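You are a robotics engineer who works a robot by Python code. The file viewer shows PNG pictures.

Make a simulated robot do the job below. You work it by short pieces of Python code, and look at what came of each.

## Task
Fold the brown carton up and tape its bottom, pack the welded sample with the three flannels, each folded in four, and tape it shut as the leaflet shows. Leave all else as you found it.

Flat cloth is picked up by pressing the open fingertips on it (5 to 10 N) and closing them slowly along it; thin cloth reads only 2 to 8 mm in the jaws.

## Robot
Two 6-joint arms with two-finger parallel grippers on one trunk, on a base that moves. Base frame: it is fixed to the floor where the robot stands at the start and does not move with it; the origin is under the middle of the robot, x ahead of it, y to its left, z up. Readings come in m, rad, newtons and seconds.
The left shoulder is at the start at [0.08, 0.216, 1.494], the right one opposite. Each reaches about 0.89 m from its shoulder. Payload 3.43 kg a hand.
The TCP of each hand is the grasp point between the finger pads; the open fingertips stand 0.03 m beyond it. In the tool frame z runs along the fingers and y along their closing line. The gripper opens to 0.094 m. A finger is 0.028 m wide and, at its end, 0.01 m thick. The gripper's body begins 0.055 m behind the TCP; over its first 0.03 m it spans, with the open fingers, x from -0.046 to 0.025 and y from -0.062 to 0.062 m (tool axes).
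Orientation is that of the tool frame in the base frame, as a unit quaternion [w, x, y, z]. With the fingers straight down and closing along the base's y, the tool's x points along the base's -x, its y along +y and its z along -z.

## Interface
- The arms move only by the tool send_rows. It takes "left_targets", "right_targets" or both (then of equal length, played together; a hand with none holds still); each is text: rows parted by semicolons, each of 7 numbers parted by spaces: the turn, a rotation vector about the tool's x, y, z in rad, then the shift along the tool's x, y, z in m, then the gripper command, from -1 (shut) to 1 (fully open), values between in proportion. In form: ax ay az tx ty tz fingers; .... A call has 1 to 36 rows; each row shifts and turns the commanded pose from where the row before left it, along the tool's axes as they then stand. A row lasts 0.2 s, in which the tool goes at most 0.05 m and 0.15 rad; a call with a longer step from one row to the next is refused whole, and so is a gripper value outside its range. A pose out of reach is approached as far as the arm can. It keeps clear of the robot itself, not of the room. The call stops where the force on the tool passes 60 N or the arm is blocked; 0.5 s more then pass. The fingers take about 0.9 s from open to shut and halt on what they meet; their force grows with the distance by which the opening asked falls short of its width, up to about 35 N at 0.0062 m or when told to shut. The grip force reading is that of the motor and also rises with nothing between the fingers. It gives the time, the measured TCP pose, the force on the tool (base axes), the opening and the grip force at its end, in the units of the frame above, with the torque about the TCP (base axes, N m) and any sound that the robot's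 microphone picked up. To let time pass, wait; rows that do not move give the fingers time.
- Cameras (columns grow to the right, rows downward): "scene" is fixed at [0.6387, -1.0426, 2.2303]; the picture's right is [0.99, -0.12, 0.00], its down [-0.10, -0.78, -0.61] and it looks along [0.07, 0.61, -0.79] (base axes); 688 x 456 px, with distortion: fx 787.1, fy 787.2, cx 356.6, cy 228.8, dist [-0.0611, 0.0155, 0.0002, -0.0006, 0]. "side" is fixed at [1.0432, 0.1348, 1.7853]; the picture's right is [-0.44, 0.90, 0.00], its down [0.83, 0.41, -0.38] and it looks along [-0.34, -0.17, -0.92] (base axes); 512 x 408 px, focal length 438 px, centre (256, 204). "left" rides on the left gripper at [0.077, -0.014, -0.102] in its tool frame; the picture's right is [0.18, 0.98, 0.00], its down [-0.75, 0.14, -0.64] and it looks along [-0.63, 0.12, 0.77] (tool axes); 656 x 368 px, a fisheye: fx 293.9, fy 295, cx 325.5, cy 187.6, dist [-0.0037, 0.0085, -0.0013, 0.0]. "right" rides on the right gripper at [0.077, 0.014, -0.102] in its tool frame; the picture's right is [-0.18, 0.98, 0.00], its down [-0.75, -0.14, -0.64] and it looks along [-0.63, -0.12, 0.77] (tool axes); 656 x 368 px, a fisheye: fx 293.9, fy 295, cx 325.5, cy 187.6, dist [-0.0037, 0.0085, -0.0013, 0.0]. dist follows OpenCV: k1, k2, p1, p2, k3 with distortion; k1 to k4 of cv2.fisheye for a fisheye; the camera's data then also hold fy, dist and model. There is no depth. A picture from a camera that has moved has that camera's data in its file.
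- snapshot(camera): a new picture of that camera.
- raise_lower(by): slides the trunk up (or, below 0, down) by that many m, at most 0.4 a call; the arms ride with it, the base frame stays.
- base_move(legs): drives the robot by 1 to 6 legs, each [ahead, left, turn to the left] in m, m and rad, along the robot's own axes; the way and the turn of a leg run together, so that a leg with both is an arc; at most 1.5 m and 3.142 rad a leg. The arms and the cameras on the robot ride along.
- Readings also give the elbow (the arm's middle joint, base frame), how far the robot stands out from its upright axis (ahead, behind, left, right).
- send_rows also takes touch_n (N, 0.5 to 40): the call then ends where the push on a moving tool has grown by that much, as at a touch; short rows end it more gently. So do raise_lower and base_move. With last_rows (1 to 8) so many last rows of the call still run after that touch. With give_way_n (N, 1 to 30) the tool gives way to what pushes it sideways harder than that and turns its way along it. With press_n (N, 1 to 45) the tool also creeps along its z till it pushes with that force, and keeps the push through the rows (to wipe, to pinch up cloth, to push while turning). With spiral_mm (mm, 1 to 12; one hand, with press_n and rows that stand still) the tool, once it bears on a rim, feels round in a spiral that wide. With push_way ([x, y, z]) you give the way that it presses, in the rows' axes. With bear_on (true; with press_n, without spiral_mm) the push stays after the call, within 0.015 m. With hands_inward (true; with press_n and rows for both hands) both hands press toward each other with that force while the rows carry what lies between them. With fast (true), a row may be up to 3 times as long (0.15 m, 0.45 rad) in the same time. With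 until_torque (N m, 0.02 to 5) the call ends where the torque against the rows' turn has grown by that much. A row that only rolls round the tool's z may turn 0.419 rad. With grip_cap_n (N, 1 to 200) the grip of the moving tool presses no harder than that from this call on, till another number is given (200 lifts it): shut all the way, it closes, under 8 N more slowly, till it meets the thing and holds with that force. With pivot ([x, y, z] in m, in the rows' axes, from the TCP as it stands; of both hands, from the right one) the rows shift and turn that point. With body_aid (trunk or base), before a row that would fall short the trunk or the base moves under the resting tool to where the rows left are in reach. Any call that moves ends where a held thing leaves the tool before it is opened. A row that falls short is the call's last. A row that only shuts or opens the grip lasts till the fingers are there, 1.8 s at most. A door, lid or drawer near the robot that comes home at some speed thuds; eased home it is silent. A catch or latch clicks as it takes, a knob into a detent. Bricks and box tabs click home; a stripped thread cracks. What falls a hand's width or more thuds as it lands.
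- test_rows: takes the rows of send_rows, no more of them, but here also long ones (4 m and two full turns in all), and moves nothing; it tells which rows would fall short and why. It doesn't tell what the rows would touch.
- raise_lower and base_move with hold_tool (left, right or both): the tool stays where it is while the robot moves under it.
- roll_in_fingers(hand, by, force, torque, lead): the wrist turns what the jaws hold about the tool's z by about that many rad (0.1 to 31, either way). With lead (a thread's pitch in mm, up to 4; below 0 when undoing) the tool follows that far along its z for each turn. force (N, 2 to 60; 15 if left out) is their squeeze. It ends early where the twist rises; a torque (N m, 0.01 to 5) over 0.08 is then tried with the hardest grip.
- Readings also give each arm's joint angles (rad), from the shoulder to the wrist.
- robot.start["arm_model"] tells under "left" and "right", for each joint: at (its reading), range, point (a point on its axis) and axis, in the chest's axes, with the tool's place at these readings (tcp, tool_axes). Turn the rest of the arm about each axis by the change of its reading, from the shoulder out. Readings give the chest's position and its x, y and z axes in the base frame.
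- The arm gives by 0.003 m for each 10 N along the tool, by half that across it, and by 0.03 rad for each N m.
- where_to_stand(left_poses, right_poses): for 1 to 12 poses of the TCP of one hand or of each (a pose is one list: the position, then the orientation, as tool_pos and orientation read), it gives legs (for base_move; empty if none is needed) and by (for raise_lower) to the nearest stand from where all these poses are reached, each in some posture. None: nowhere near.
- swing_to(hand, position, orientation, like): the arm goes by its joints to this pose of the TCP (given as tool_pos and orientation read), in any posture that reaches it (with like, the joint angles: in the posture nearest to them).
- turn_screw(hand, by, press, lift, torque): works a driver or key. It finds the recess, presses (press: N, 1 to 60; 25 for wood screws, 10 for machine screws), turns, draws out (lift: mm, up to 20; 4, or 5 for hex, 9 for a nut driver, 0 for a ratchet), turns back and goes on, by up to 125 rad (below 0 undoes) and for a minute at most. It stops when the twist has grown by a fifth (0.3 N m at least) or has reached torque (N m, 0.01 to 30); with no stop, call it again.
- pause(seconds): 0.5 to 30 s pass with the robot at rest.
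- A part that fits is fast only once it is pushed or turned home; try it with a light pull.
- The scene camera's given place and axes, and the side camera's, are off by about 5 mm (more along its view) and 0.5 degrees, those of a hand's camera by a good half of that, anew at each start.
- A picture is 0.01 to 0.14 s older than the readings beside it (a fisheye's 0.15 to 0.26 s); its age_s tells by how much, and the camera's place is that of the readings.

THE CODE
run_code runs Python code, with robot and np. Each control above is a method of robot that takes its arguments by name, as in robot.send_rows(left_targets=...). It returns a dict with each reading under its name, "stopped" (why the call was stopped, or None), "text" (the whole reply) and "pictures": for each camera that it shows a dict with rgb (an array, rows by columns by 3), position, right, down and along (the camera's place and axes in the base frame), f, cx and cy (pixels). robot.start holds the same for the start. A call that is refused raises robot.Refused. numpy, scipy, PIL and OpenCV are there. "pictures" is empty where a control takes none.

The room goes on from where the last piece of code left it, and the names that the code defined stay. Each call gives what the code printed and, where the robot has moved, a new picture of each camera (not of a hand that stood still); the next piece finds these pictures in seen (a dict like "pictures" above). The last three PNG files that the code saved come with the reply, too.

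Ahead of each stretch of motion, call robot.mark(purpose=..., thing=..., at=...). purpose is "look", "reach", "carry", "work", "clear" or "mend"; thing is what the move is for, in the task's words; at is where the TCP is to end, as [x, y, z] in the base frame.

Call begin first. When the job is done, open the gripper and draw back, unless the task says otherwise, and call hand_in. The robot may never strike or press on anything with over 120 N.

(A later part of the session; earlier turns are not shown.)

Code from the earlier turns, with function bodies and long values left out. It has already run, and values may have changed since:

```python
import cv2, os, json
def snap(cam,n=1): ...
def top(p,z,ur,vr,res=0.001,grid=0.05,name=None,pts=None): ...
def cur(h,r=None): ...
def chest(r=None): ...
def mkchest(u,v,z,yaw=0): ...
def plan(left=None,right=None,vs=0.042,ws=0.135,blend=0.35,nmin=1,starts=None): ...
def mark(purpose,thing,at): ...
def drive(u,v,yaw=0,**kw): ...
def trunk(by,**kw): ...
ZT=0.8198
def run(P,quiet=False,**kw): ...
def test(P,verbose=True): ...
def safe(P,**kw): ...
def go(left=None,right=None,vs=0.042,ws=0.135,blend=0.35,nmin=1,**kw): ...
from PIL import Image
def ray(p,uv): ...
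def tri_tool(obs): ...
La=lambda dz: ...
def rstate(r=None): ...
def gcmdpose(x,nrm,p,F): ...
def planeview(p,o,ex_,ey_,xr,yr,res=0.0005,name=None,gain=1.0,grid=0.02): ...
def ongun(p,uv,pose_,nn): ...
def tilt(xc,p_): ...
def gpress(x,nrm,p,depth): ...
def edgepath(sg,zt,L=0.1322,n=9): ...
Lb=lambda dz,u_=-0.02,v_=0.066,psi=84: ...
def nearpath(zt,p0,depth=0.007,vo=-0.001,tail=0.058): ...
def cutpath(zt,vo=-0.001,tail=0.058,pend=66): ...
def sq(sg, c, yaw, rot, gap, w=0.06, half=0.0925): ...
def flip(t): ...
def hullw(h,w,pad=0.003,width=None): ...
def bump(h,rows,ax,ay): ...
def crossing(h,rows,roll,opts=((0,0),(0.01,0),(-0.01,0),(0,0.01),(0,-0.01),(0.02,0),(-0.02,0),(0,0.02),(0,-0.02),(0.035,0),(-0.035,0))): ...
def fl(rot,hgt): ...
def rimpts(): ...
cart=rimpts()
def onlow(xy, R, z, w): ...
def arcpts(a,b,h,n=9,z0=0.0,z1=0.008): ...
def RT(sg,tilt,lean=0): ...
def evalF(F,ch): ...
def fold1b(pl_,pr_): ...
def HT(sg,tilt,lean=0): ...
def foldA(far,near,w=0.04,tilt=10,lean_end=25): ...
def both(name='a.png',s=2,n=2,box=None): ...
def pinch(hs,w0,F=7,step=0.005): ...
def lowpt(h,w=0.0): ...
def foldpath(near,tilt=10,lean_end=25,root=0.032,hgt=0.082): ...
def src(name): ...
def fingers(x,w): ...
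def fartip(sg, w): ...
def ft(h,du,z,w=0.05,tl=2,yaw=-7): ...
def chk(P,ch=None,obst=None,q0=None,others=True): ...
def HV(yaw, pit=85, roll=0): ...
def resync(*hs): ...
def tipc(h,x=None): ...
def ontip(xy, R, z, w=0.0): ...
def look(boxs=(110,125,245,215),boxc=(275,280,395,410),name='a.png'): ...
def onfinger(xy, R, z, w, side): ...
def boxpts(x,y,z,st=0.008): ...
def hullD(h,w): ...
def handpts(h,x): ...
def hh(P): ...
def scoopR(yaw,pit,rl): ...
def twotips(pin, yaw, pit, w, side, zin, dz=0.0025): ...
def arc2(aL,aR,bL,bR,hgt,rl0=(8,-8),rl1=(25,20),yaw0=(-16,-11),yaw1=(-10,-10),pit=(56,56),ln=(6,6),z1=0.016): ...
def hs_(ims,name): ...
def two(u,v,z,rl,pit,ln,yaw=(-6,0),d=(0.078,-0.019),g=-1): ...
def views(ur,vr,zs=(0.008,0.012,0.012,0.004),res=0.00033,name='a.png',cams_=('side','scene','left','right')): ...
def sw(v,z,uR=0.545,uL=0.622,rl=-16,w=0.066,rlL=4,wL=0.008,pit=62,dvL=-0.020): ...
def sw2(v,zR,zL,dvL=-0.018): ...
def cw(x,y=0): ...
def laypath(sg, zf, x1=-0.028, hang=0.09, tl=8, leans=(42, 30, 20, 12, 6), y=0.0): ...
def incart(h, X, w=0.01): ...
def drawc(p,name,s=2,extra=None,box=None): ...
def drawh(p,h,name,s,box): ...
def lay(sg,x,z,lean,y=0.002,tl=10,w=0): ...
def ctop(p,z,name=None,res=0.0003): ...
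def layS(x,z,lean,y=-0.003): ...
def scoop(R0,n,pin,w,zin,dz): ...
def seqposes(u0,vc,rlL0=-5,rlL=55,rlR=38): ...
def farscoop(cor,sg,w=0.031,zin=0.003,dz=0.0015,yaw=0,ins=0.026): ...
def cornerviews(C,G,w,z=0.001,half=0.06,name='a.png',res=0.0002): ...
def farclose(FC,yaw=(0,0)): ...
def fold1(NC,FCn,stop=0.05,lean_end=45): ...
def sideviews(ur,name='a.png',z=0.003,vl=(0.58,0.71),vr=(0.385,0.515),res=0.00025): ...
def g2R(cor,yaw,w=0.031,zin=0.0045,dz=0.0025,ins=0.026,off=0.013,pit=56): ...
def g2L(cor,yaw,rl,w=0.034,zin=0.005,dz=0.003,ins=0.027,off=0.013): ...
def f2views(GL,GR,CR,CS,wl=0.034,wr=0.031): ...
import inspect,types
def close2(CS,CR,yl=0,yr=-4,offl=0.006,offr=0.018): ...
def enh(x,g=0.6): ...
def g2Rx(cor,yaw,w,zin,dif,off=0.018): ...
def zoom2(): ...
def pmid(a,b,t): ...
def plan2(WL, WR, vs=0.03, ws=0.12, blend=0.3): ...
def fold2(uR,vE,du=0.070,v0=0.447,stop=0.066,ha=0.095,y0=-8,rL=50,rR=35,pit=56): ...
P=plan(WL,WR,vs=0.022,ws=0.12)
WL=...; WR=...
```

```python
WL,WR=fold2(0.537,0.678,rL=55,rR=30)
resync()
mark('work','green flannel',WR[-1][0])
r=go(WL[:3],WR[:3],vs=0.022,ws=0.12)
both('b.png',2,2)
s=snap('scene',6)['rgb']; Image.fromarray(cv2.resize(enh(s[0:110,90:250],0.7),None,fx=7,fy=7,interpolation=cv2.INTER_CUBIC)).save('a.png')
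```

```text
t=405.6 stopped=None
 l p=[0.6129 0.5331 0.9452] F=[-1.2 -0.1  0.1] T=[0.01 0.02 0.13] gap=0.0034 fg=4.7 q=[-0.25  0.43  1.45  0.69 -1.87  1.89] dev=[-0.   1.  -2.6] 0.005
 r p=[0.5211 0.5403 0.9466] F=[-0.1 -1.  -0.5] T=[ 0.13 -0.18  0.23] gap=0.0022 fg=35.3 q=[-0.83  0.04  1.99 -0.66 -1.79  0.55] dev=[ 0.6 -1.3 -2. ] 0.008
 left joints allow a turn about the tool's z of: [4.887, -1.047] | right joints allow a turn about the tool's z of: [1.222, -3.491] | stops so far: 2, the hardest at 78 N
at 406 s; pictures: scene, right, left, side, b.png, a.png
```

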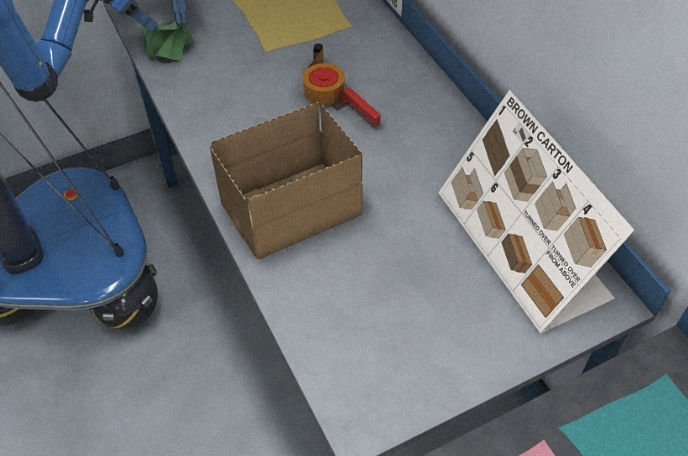

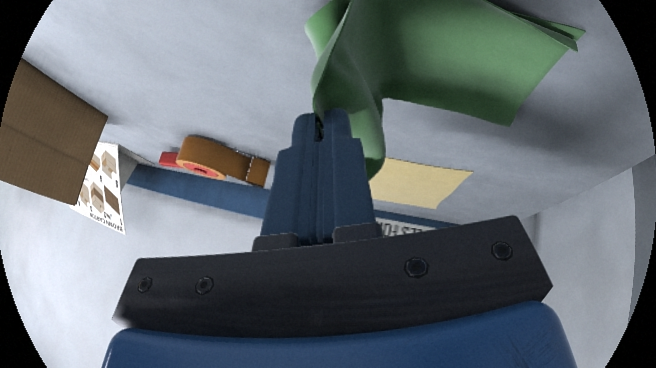

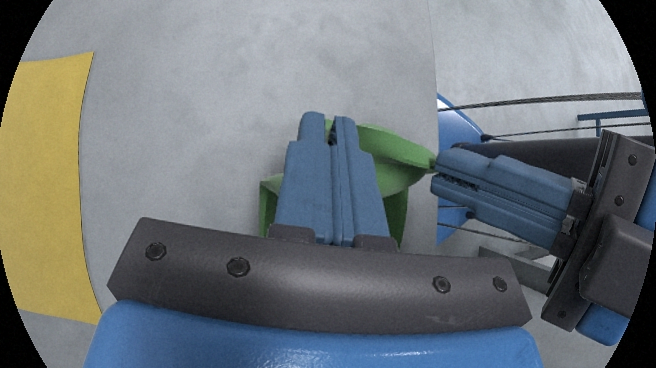

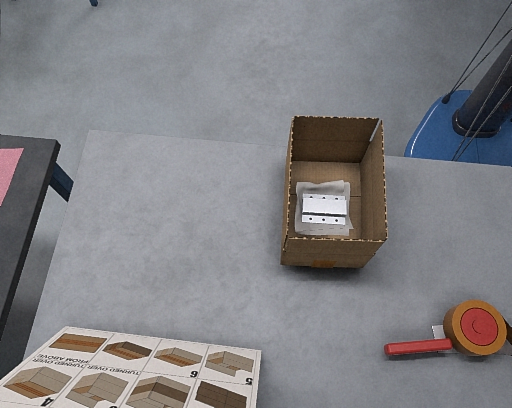

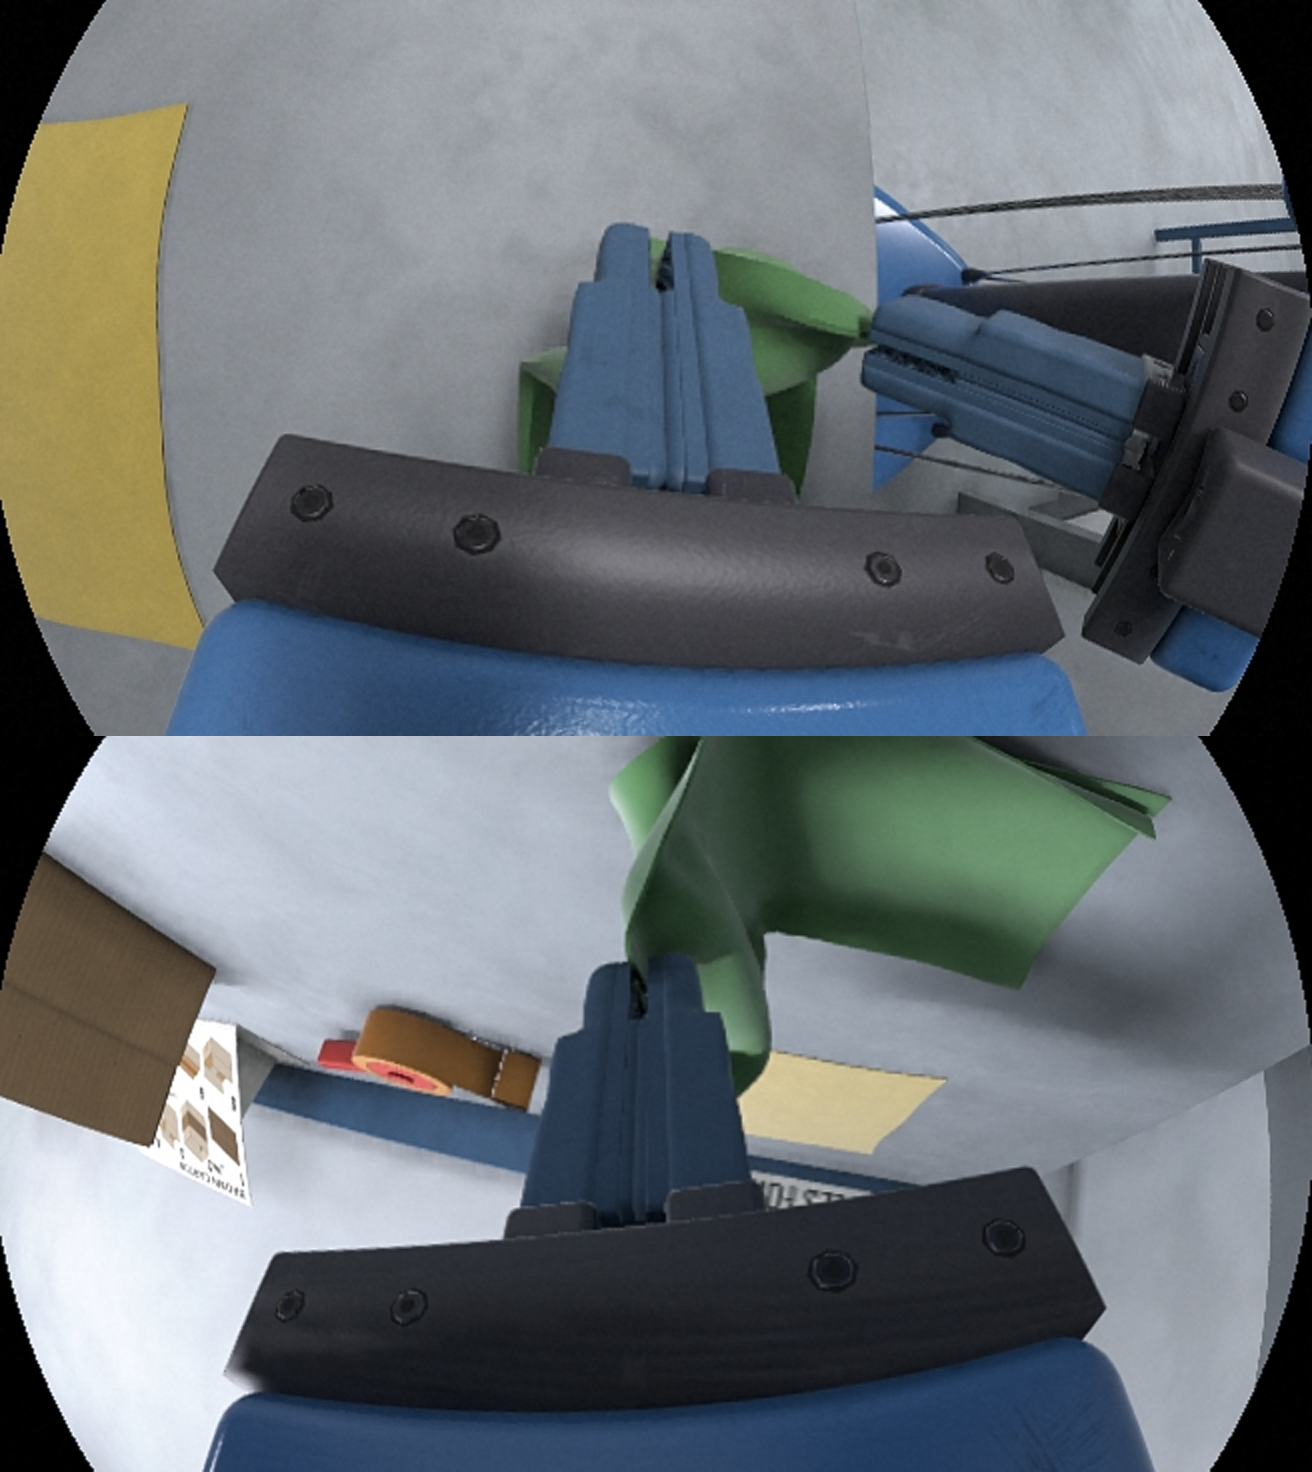

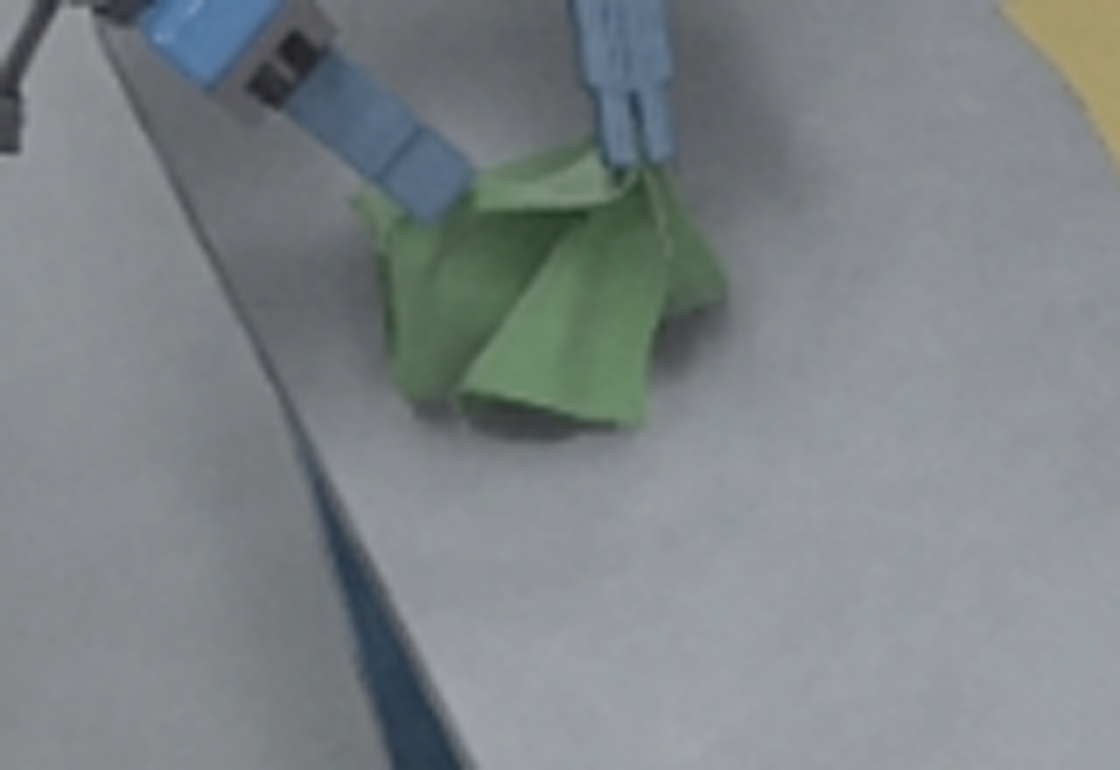

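```python
r=trunk(0.06,hold_tool='both')
P=plan(WL[3:],WR[3:],vs=0.018,ws=0.12)
print(hh(P))
r=safe(P)
both('b.png',2,2)
def sz(name='a.png',box=(90,0,250,110),f=7):
    s=snap('scene',6)['rgb']; Image.fromarray(cv2.resize(enh(s[box[1]:box[3],box[0]:box[2]],0.7),None,fx=f,fy=f,interpolation=cv2.INTER_CUBIC)).save(name)
sz()
top(snap('scene',6),ZT+0.006,(0.46,0.70),(0.44,0.74),0.0004,0.02,'c.png')
```

```text
t=407.0 stopped=None
 l p=[0.6133 0.5331 0.9445] F=[-0.5 -0.4  0.6] T=[0.02 0.   0.09] gap=0.0034 fg=4.6 q=[-0.25  0.42  1.28  0.66 -1.73  1.78]
 r p=[0.5214 0.5405 0.9457] F=[-0.1  0.7 -0.5] T=[0.03 0.03 0.01] gap=0.0022 fg=34.8 q=[-0.83  0.    1.84 -0.64 -1.64  0.66]
 stops so far: 2, the hardest at 78 N
chest [0.0901 0.547  1.4202]
[0.025 0.027 0.028 0.03  0.032 0.033 0.034 0.034 0.034]
TEST: right hand would fall short: row 6, 7 (row 6: the arm would meet the other arm; short by 0.011 m and 0.017 rad; no clear posture reaches the last pose from here; it does with the base 0.0 m ahead and 0.1 to the left; it does with the tool turned by [0.349, 0.279, 0.262] rad about the base axes; with body_aid the robot looks for a place from which the rows are in reach)
not run
at 407 s; pictures: scene, side, b.png, a.png, c.png
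```

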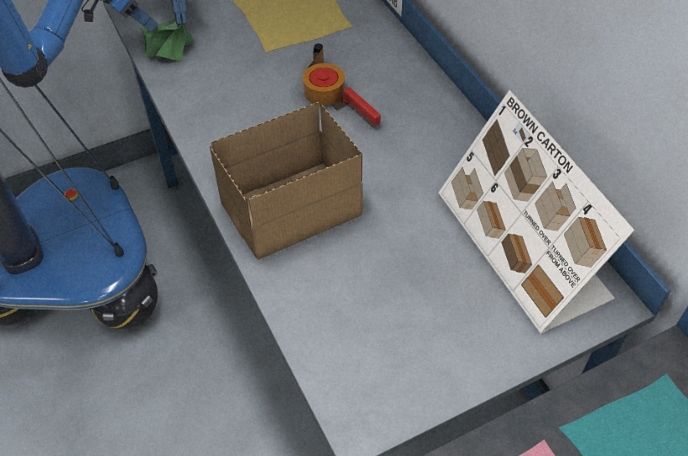

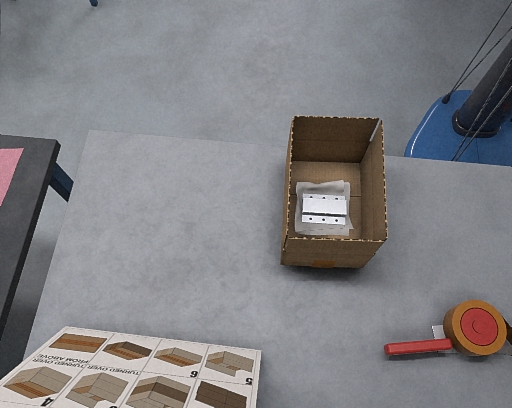

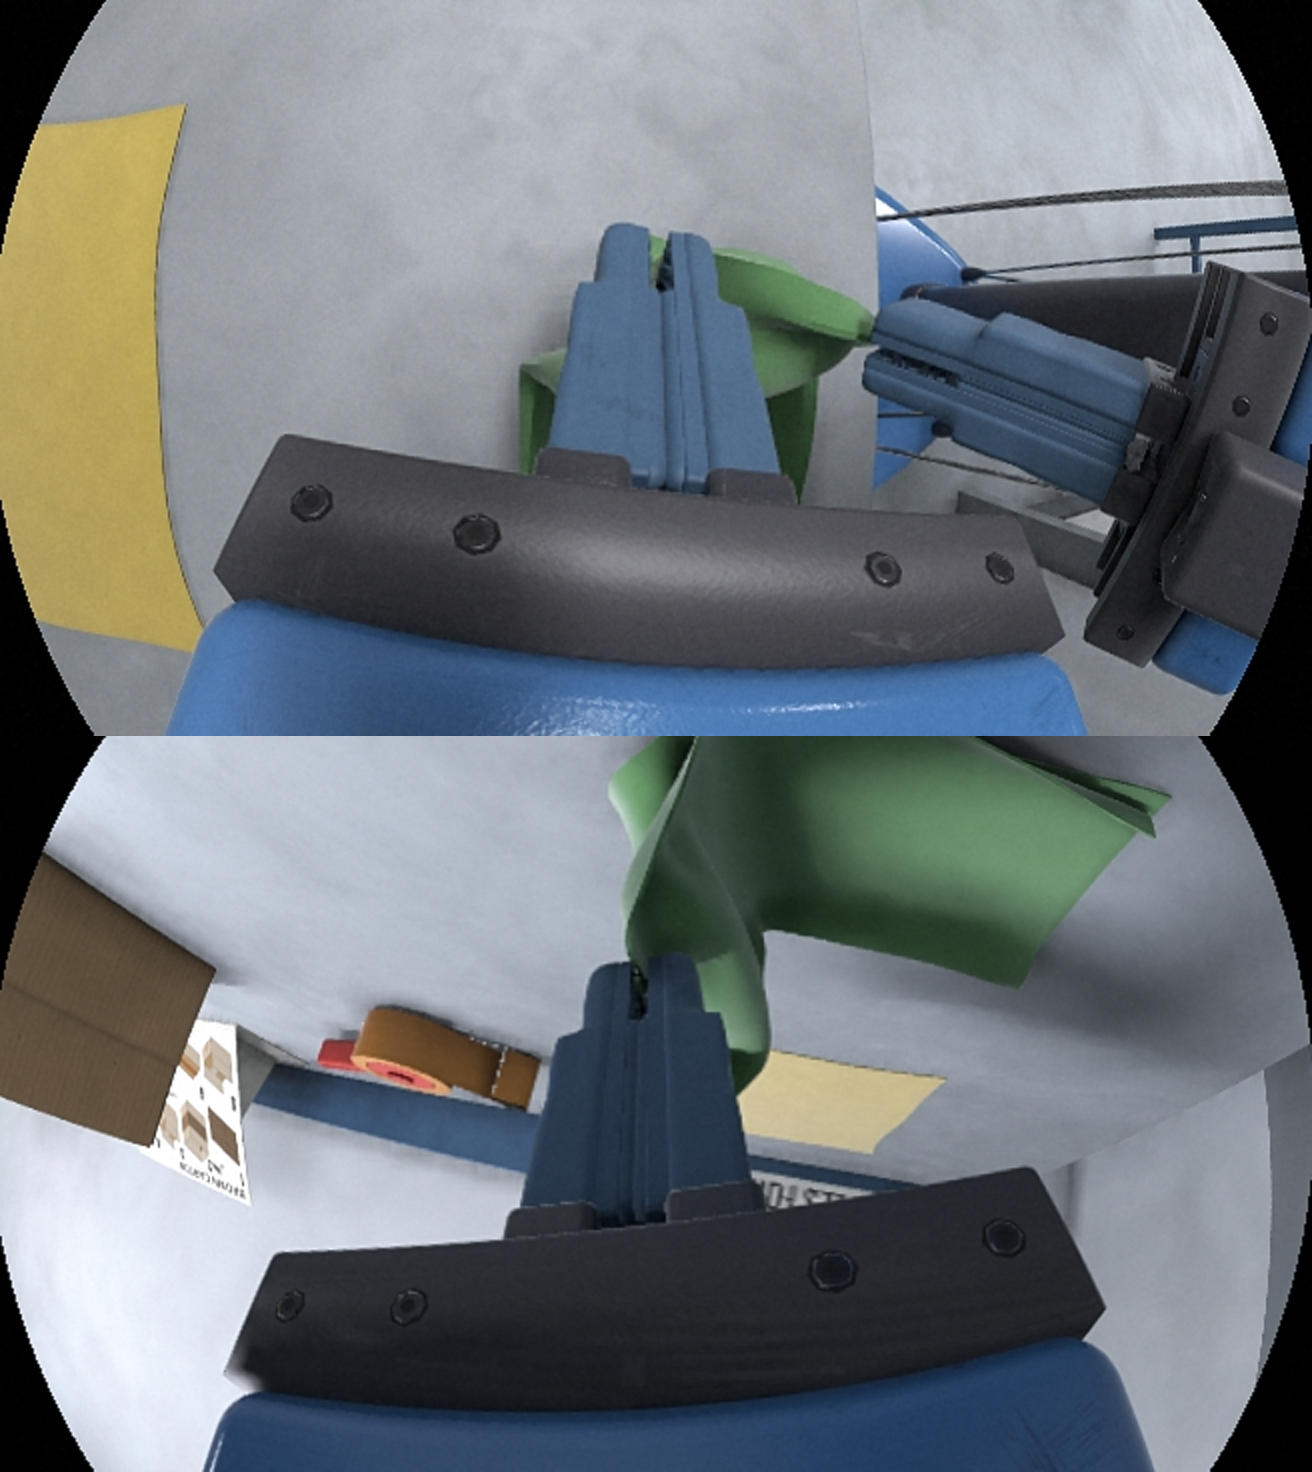

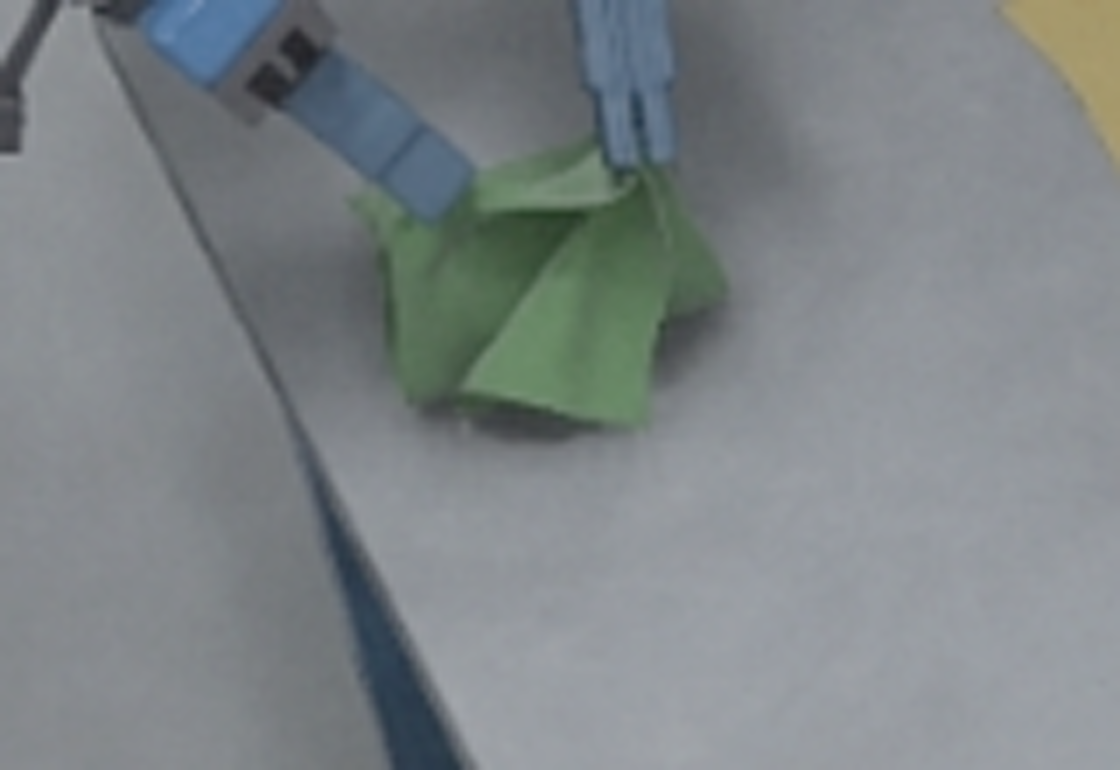

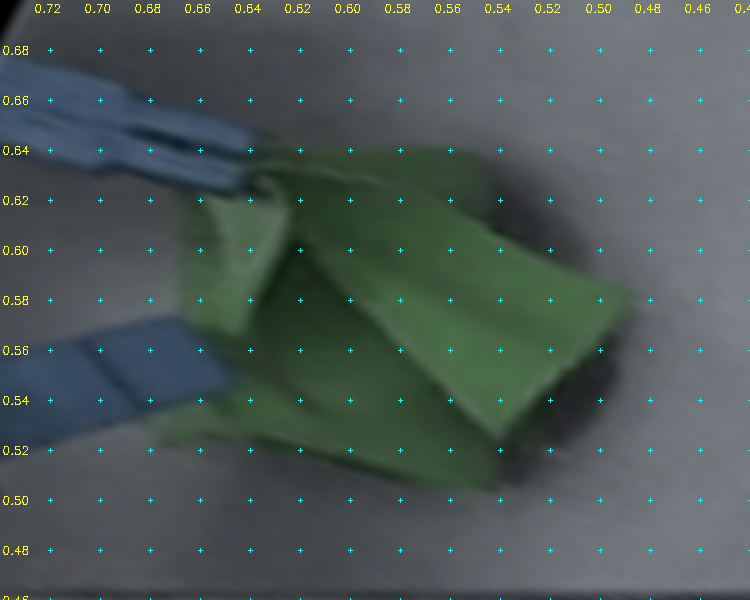

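```python
for rR in (26,24,22):
    WL,WR=fold2(0.537,0.678,rL=55,rR=rR)
    WL[3]=two(0.537,0.575,0.064,(50,rR-2),56,9,(-5,0),(0.072,-0.015))[0]
    P=plan(WL[3:],WR[3:],vs=0.018,ws=0.12)
    if test(P,False): break
else: P=None
print(rR)
if P:
    r=run(P)
    both('b.png',2,2); sz()
    top(snap('scene',6),ZT+0.006,(0.46,0.70),(0.44,0.74),0.0004,0.02,'c.png')
```

```text
26
t=409.2 stopped=None
 l p=[0.6166 0.6217 0.8771] F=[-0.4  0.  -0.4] T=[-0.18  0.03  0.31] gap=0.0034 fg=4.2 q=[ 0.02  0.5   0.78  0.9  -1.67  1.25] dev=[-0.6  0.   0.2] 0.002
 r p=[0.5207 0.6234 0.8812] F=[-0.4 -0.7  0.5] T=[ 0.22 -0.18  0.08] gap=0.0022 fg=34.7 q=[-0.98  0.22  1.34 -0.73 -1.57  0.87] dev=[ 0.5  0.5 -0. ] 0.004
 left joints allow a turn about the tool's z of: [4.189, -1.745] | right joints allow a turn about the tool's z of: [2.094, -3.84] | stops so far: 2, the hardest at 78 N
at 409 s; pictures: scene, right, left, side, b.png, a.png, c.png
```

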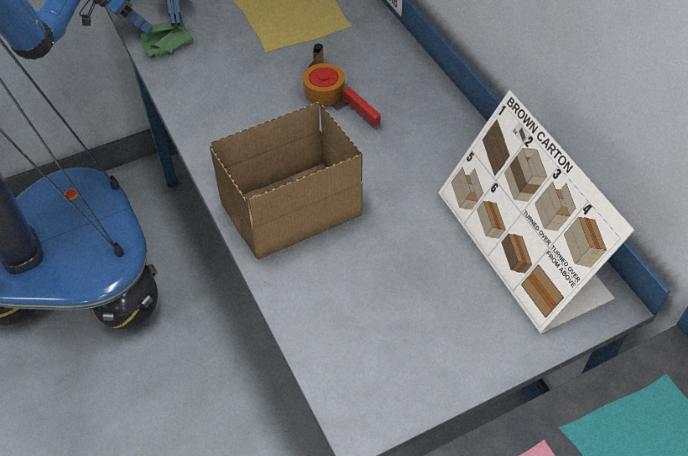

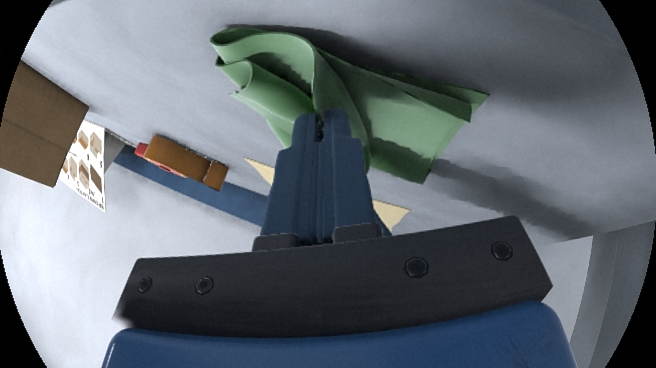

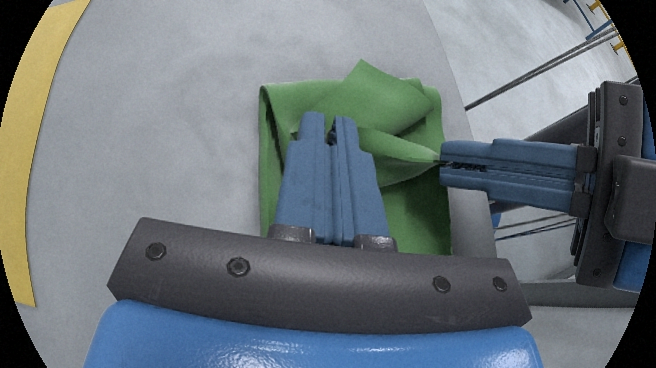

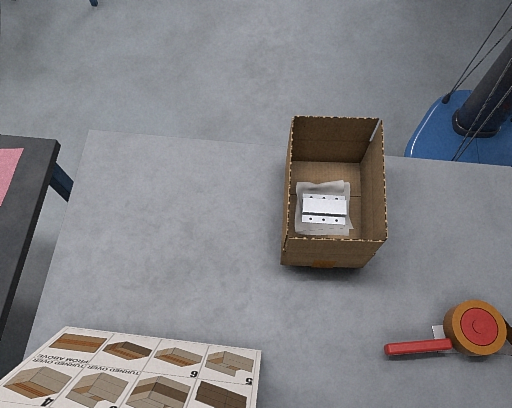

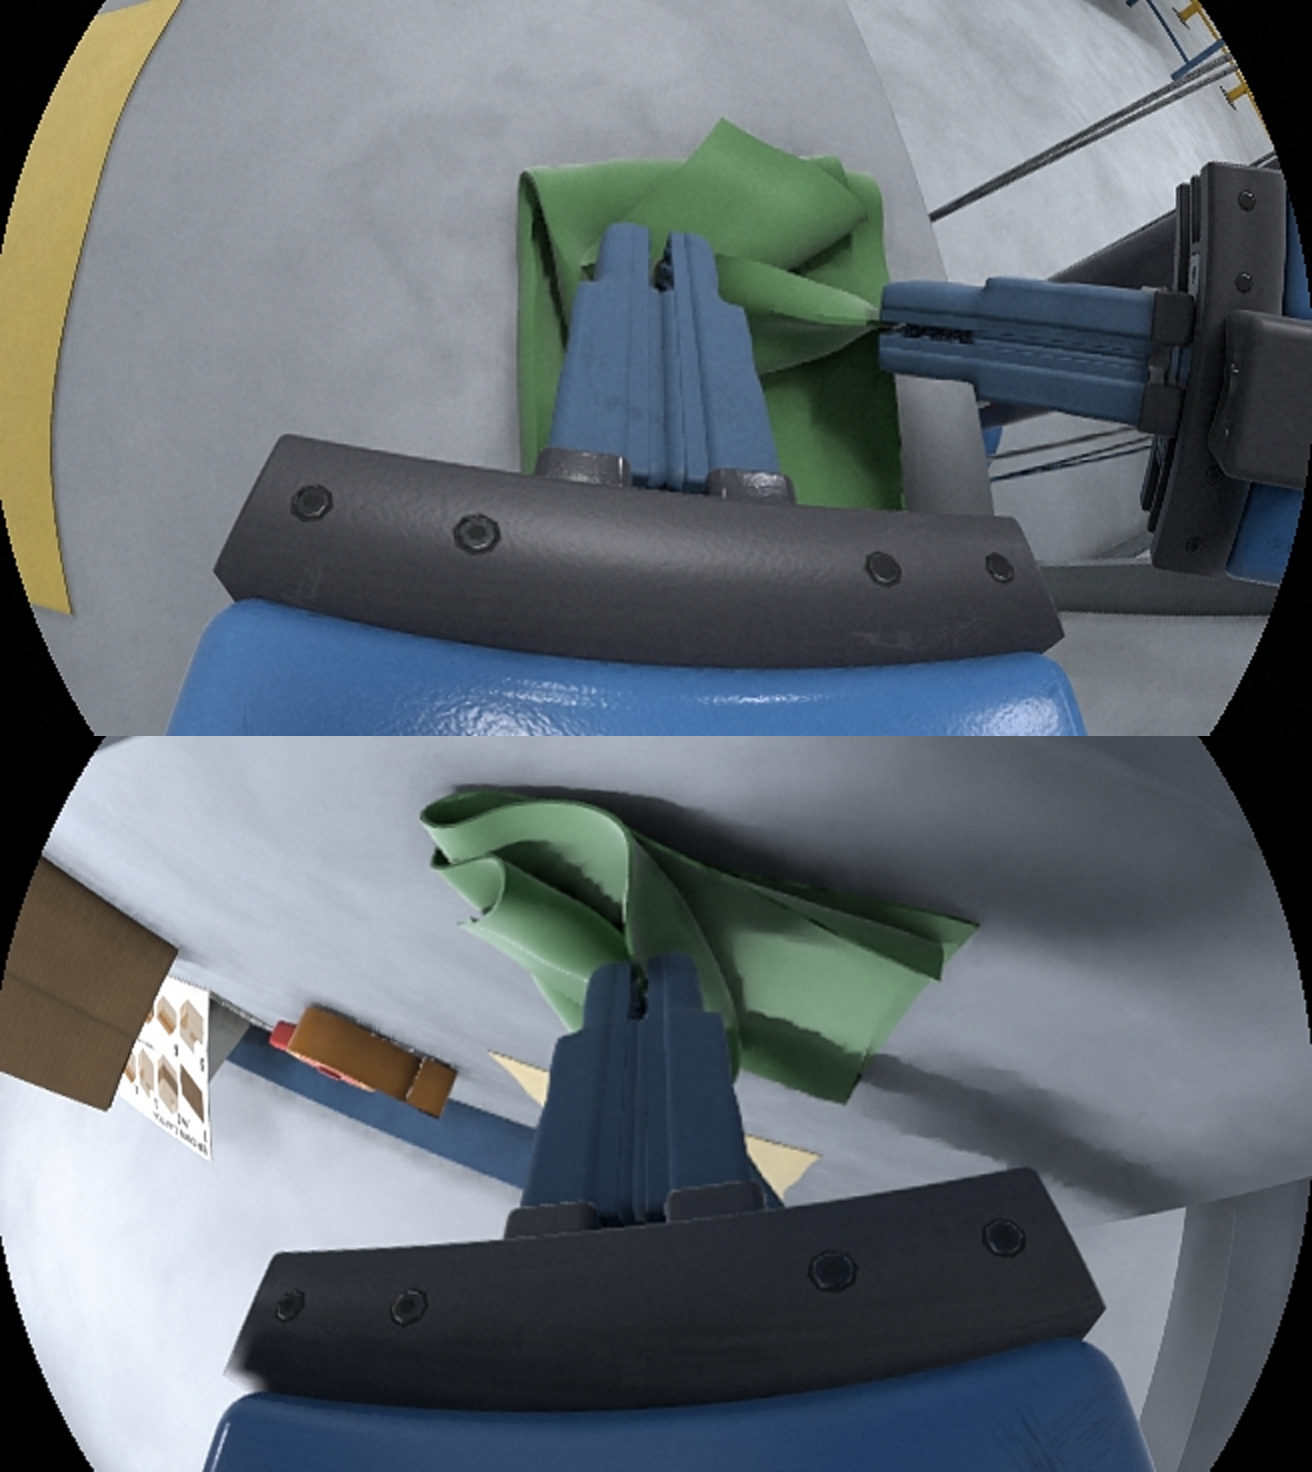

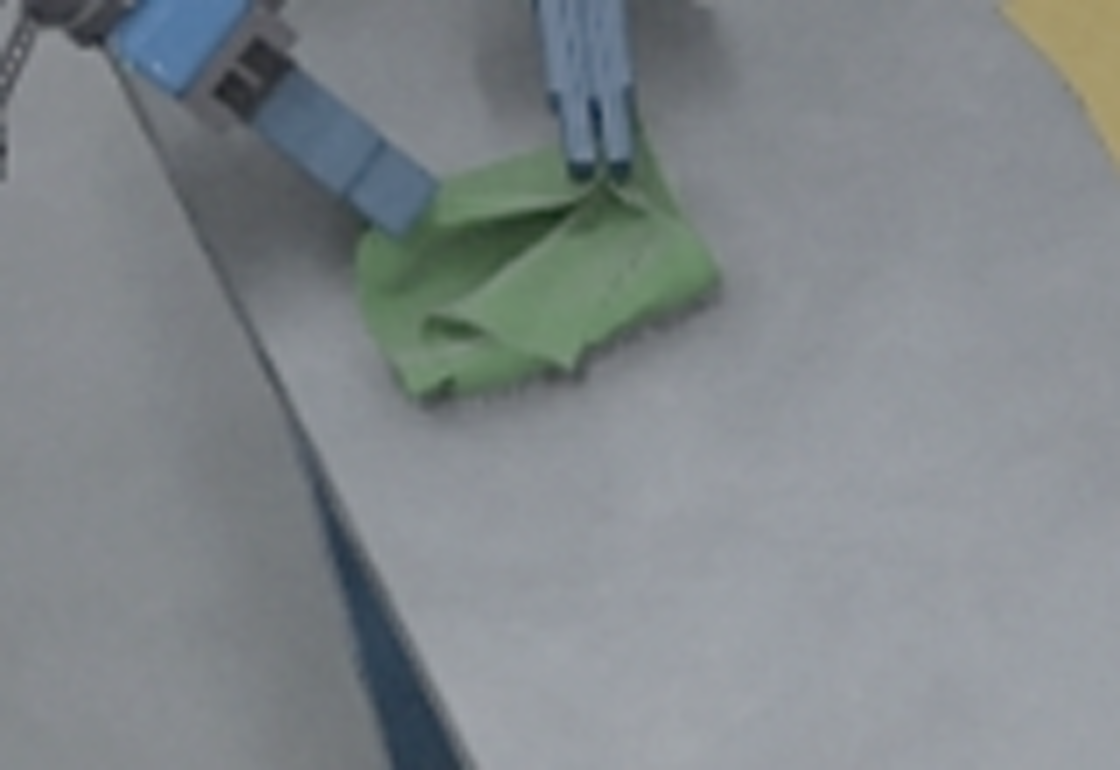

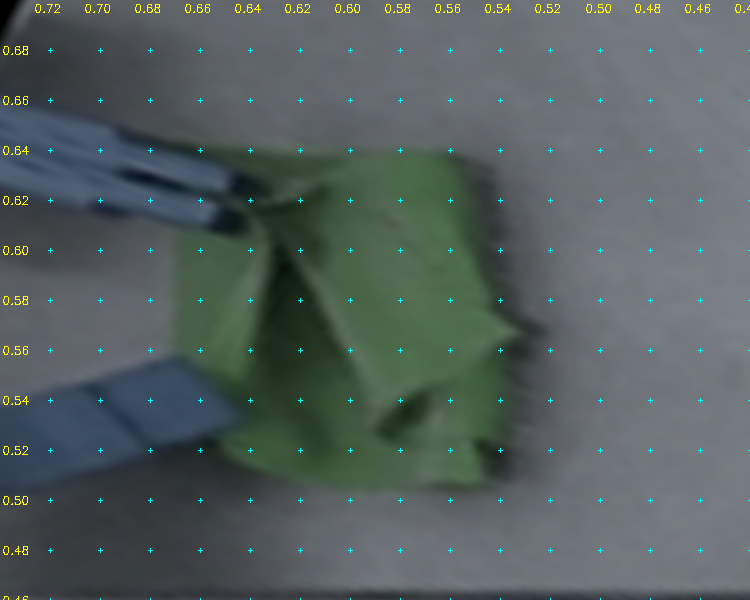

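```python
ur=(0.48,0.66); vr=(0.50,0.70)
IM={c:snap(c,5) for c in('left','right','scene')}
hs_([top(IM['left'],ZT+0.006,ur,vr,0.0003,0.01),top(IM['right'],ZT+0.004,ur,vr,0.0003,0.01)],'a.png')
A=cv2.resize(enh(IM['left']['rgb'][40:260,240:480]),None,fx=5,fy=5,interpolation=cv2.INTER_CUBIC)
B=cv2.resize(enh(IM['right']['rgb'][10:200,190:510]),None,fx=4,fy=4,interpolation=cv2.INTER_CUBIC)
Image.fromarray(A).save('b.png'); Image.fromarray(B).save('c.png')
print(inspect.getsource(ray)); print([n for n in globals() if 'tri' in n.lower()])
```

```text
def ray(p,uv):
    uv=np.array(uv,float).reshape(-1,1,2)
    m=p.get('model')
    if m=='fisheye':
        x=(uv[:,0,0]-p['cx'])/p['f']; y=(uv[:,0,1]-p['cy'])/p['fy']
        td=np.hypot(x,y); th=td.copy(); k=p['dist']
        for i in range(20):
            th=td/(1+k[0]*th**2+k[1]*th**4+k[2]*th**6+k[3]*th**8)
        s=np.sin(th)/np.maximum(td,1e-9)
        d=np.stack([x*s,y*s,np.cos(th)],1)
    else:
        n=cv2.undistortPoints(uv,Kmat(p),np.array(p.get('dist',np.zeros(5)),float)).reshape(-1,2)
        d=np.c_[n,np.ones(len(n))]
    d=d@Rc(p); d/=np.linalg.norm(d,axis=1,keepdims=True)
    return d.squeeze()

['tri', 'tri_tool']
at 409 s; pictures: a.png, b.png, c.png
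```

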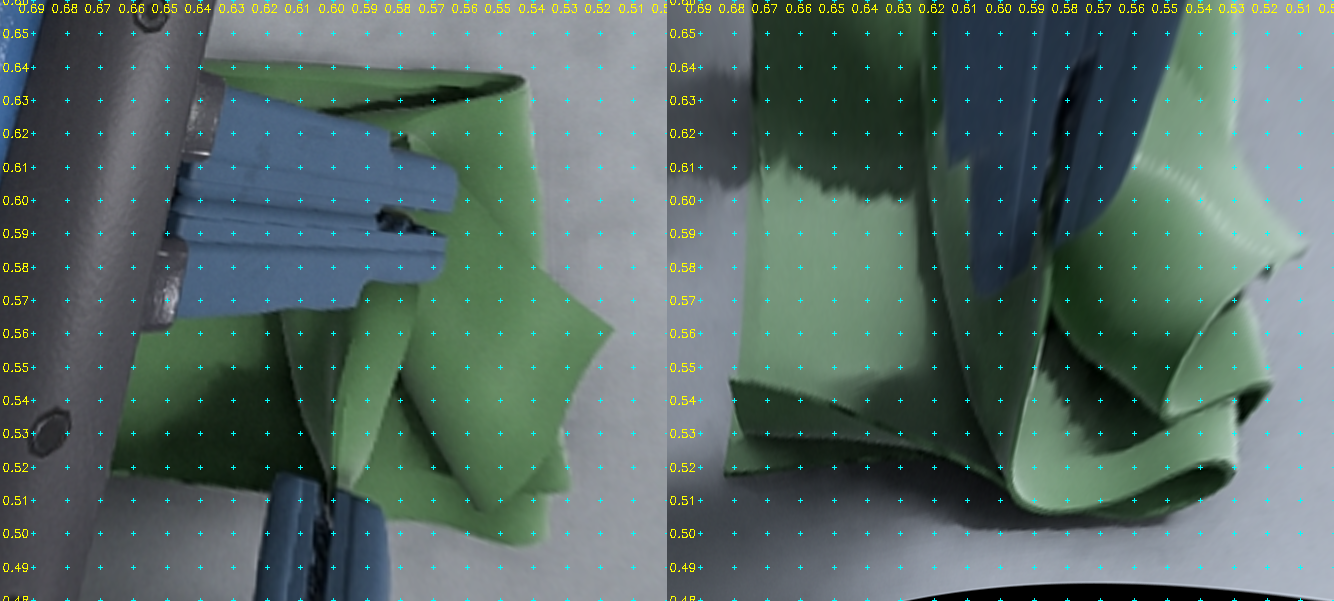

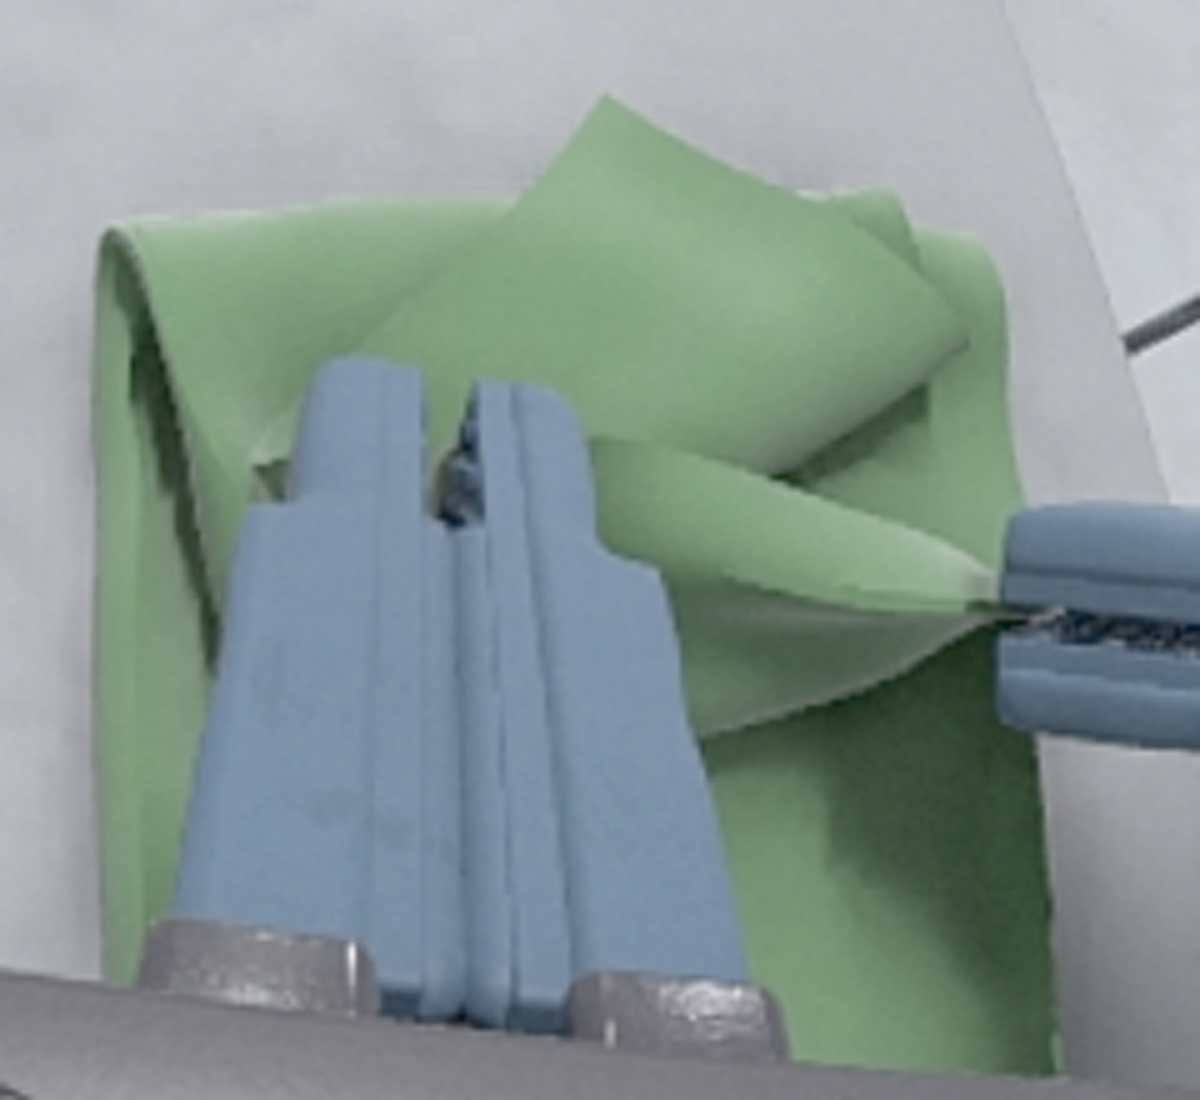

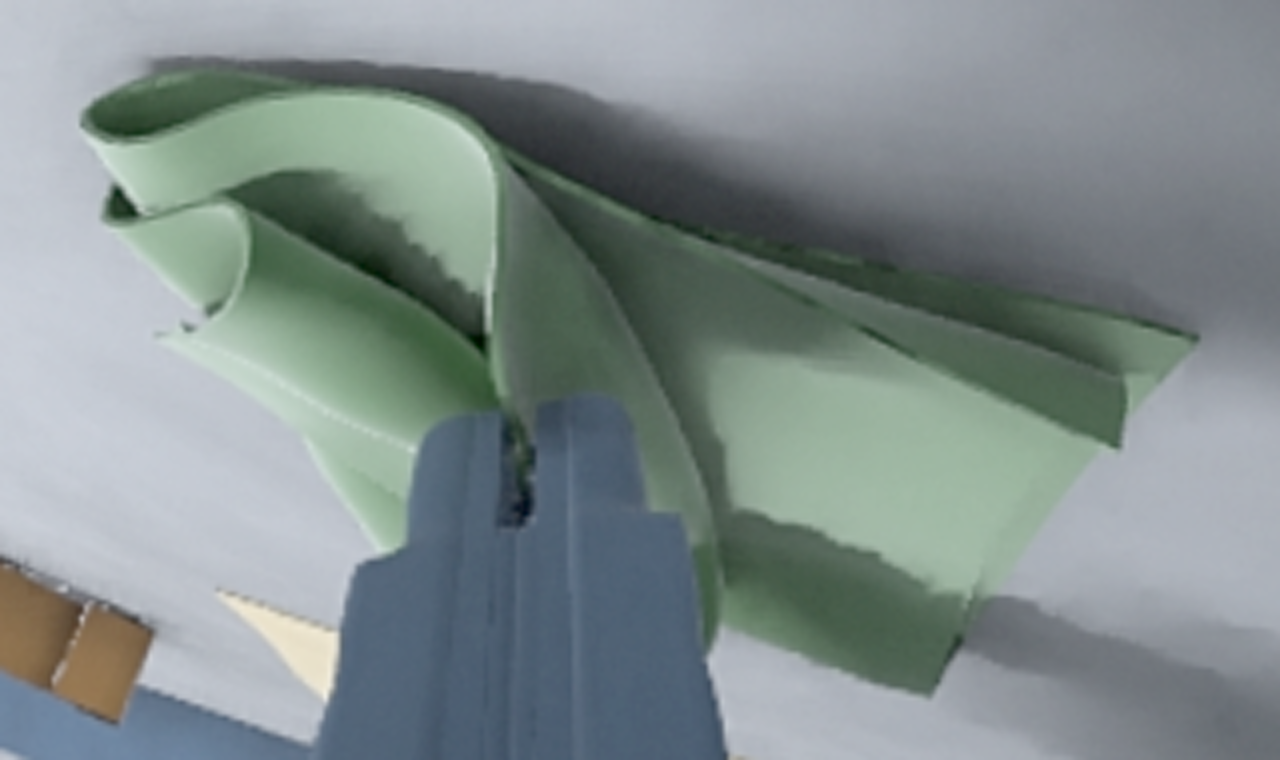

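```python
for rR in (26,24,22,20):
    E=two(0.539,0.642,0.021,(55,rR),56,9,(-6,0),(0.076,-0.016))
    P=plan([E[0]],[E[1]],vs=0.012,ws=0.12)
    if test(P,False): break
else: P=None
print(rR)
if P:
    r=run(P)
    IM={c:snap(c,5) for c in('left','right','scene')}
    hs_([top(IM['left'],ZT+0.006,ur,vr,0.0003,0.01),top(IM['right'],ZT+0.004,ur,vr,0.0003,0.01)],'a.png')
    both('b.png',2,2); sz('c.png')
```

```text
TEST: right hand would fall short: row 2, 3, 4 (row 2: the arm would meet the robot's body; short by 0.007 m and 0.0 rad; no clear posture reaches the last pose from here; it does with the base 0.0 m ahead and 0.1 to the left; it does with the tool turned by [0.175, 0.14, 0.14] rad about the base axes; with body_aid the robot looks for a place from which the rows are in reach)
TEST: right hand would fall short: row 2, 3, 4 (row 2: the arm would meet the robot's body; short by 0.006 m and 0.0 rad; no clear posture reaches the last pose from here; it does with the base 0.0 m ahead and 0.1 to the left; it does with the tool turned by [0.175, 0.14, 0.14] rad about the base axes; with body_aid the robot looks for a place from which the rows are in reach)
TEST: right hand would fall short: row 3, 4 (row 3: the arm would meet the robot's body; short by 0.009 m and 0.017 rad; no clear posture reaches the last pose from here; it does with the base 0.0 m ahead and 0.1 to the left; it does with the tool turned by [0.07, 0.244, 0.035] rad about the base axes; with body_aid the robot looks for a place from which the rows are in reach)
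TEST: right hand would fall short: row 4 (row 4: the arm would meet the robot's body; short by 0.004 m and 0.017 rad; no clear posture reaches the last pose from here; it does with the base 0.0 m ahead and 0.1 to the left; it does with the tool turned by [0.07, 0.244, 0.035] rad about the base axes; with body_aid the robot looks for a place from which the rows are in reach)
20
at 409 s; pictures: scene, side
```

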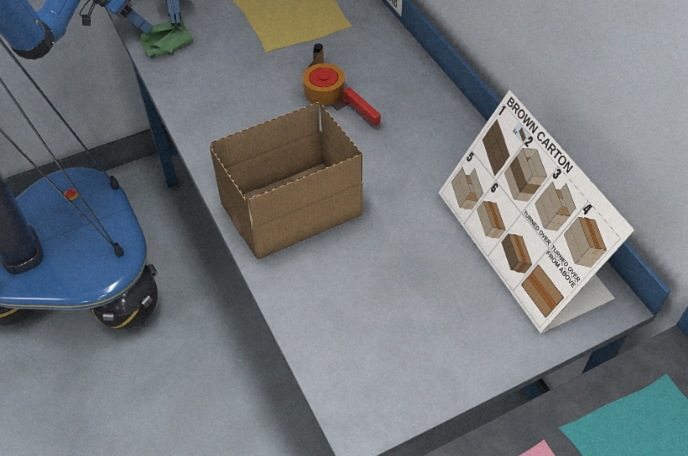

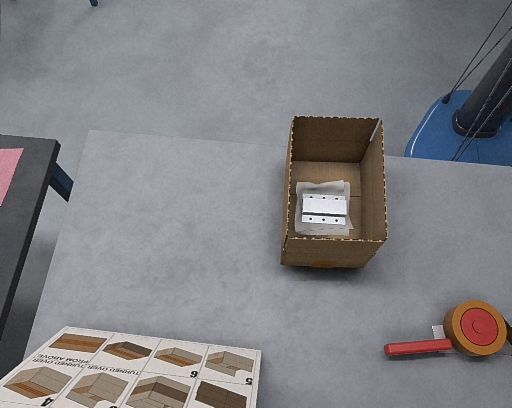

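```python
chk({h:[cur(h)+(-1,)] for h in('left','right')},mkchest(0.0906,0.625,1.42,0.0195),cart)
r=drive(0.0906,0.625,0.0195,hold_tool='both')
for rR in (32,28,24):
    E=two(0.539,0.642,0.021,(55,rR),56,9,(-6,0),(0.076,-0.016))
    P=plan([E[0]],[E[1]],vs=0.012,ws=0.12)
    if test(P,False): break
else: P=None
print(rR)
if P:
    r=run(P)
    IM={c:snap(c,5) for c in('left','right','scene')}
    hs_([top(IM['left'],ZT+0.006,ur,vr,0.0003,0.01),top(IM['right'],ZT+0.004,ur,vr,0.0003,0.01)],'a.png')
    both('b.png',2,2); sz('c.png')
```

```text
left mar [1.73 1.65 0.72 1.92 0.47 1.67]  min|q6| 1.54 maxdq 0.00 Dmax 0.660 end [-0.14  0.52  0.75  0.94 -1.54  1.33] | carton 0.611@0 mast 0.087 lowest 0.0285
right mar [1.   1.19 0.99 2.14 0.48 2.25]  min|q6| 1.53 maxdq 0.00 Dmax 0.534 end [-0.87  0.04  1.57 -0.72 -1.53  0.76] | carton 0.503@0 mast 0.046 lowest 0.0297
arms 0.029@0 of 1 (end 0.029)
t=411.5 stopped=None
 l p=[0.6171 0.6203 0.8772] F=[-0.1  0.5 -0.1] T=[-0.08  0.14  0.14] gap=0.0034 fg=4.7 q=[-0.13  0.52  0.76  0.94 -1.55  1.33]
 r p=[0.5207 0.6216 0.8807] F=[-1.6  0.5 -0.6] T=[ 0.05 -0.13  0.07] gap=0.0022 fg=35.2 q=[-0.88  0.05  1.56 -0.73 -1.54  0.76]
 stops so far: 2, the hardest at 78 N
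base (array([0.0869, 0.6202]), np.float64(0.015511929627082088)) [0.0904 0.6194 1.4197]
32
t=412.7 stopped=None
 l p=[0.622  0.65   0.8695] F=[-1.8  0.8  0.5] T=[-0.21  0.16  0.27] gap=0.0034 fg=5.6 q=[-0.07  0.55  0.67  0.92 -1.57  1.25] dev=[-0.2  0.4 -0.4] 0.004
 r p=[0.5228 0.6557 0.8734] F=[ 0.4 -1.1 -0.7] T=[ 0.17 -0.14  0.33] gap=0.0022 fg=35.2 q=[-0.95  0.17  1.36 -0.79 -1.58  0.8 ] dev=[ 0.6  0.6 -0.1] 0.003
 left joints allow a turn about the tool's z of: [4.189, -1.745] | right joints allow a turn about the tool's z of: [2.094, -3.665] | stops so far: 2, the hardest at 78 N
at 413 s; pictures: scene, right, left, side, a.png, b.png, c.png
```

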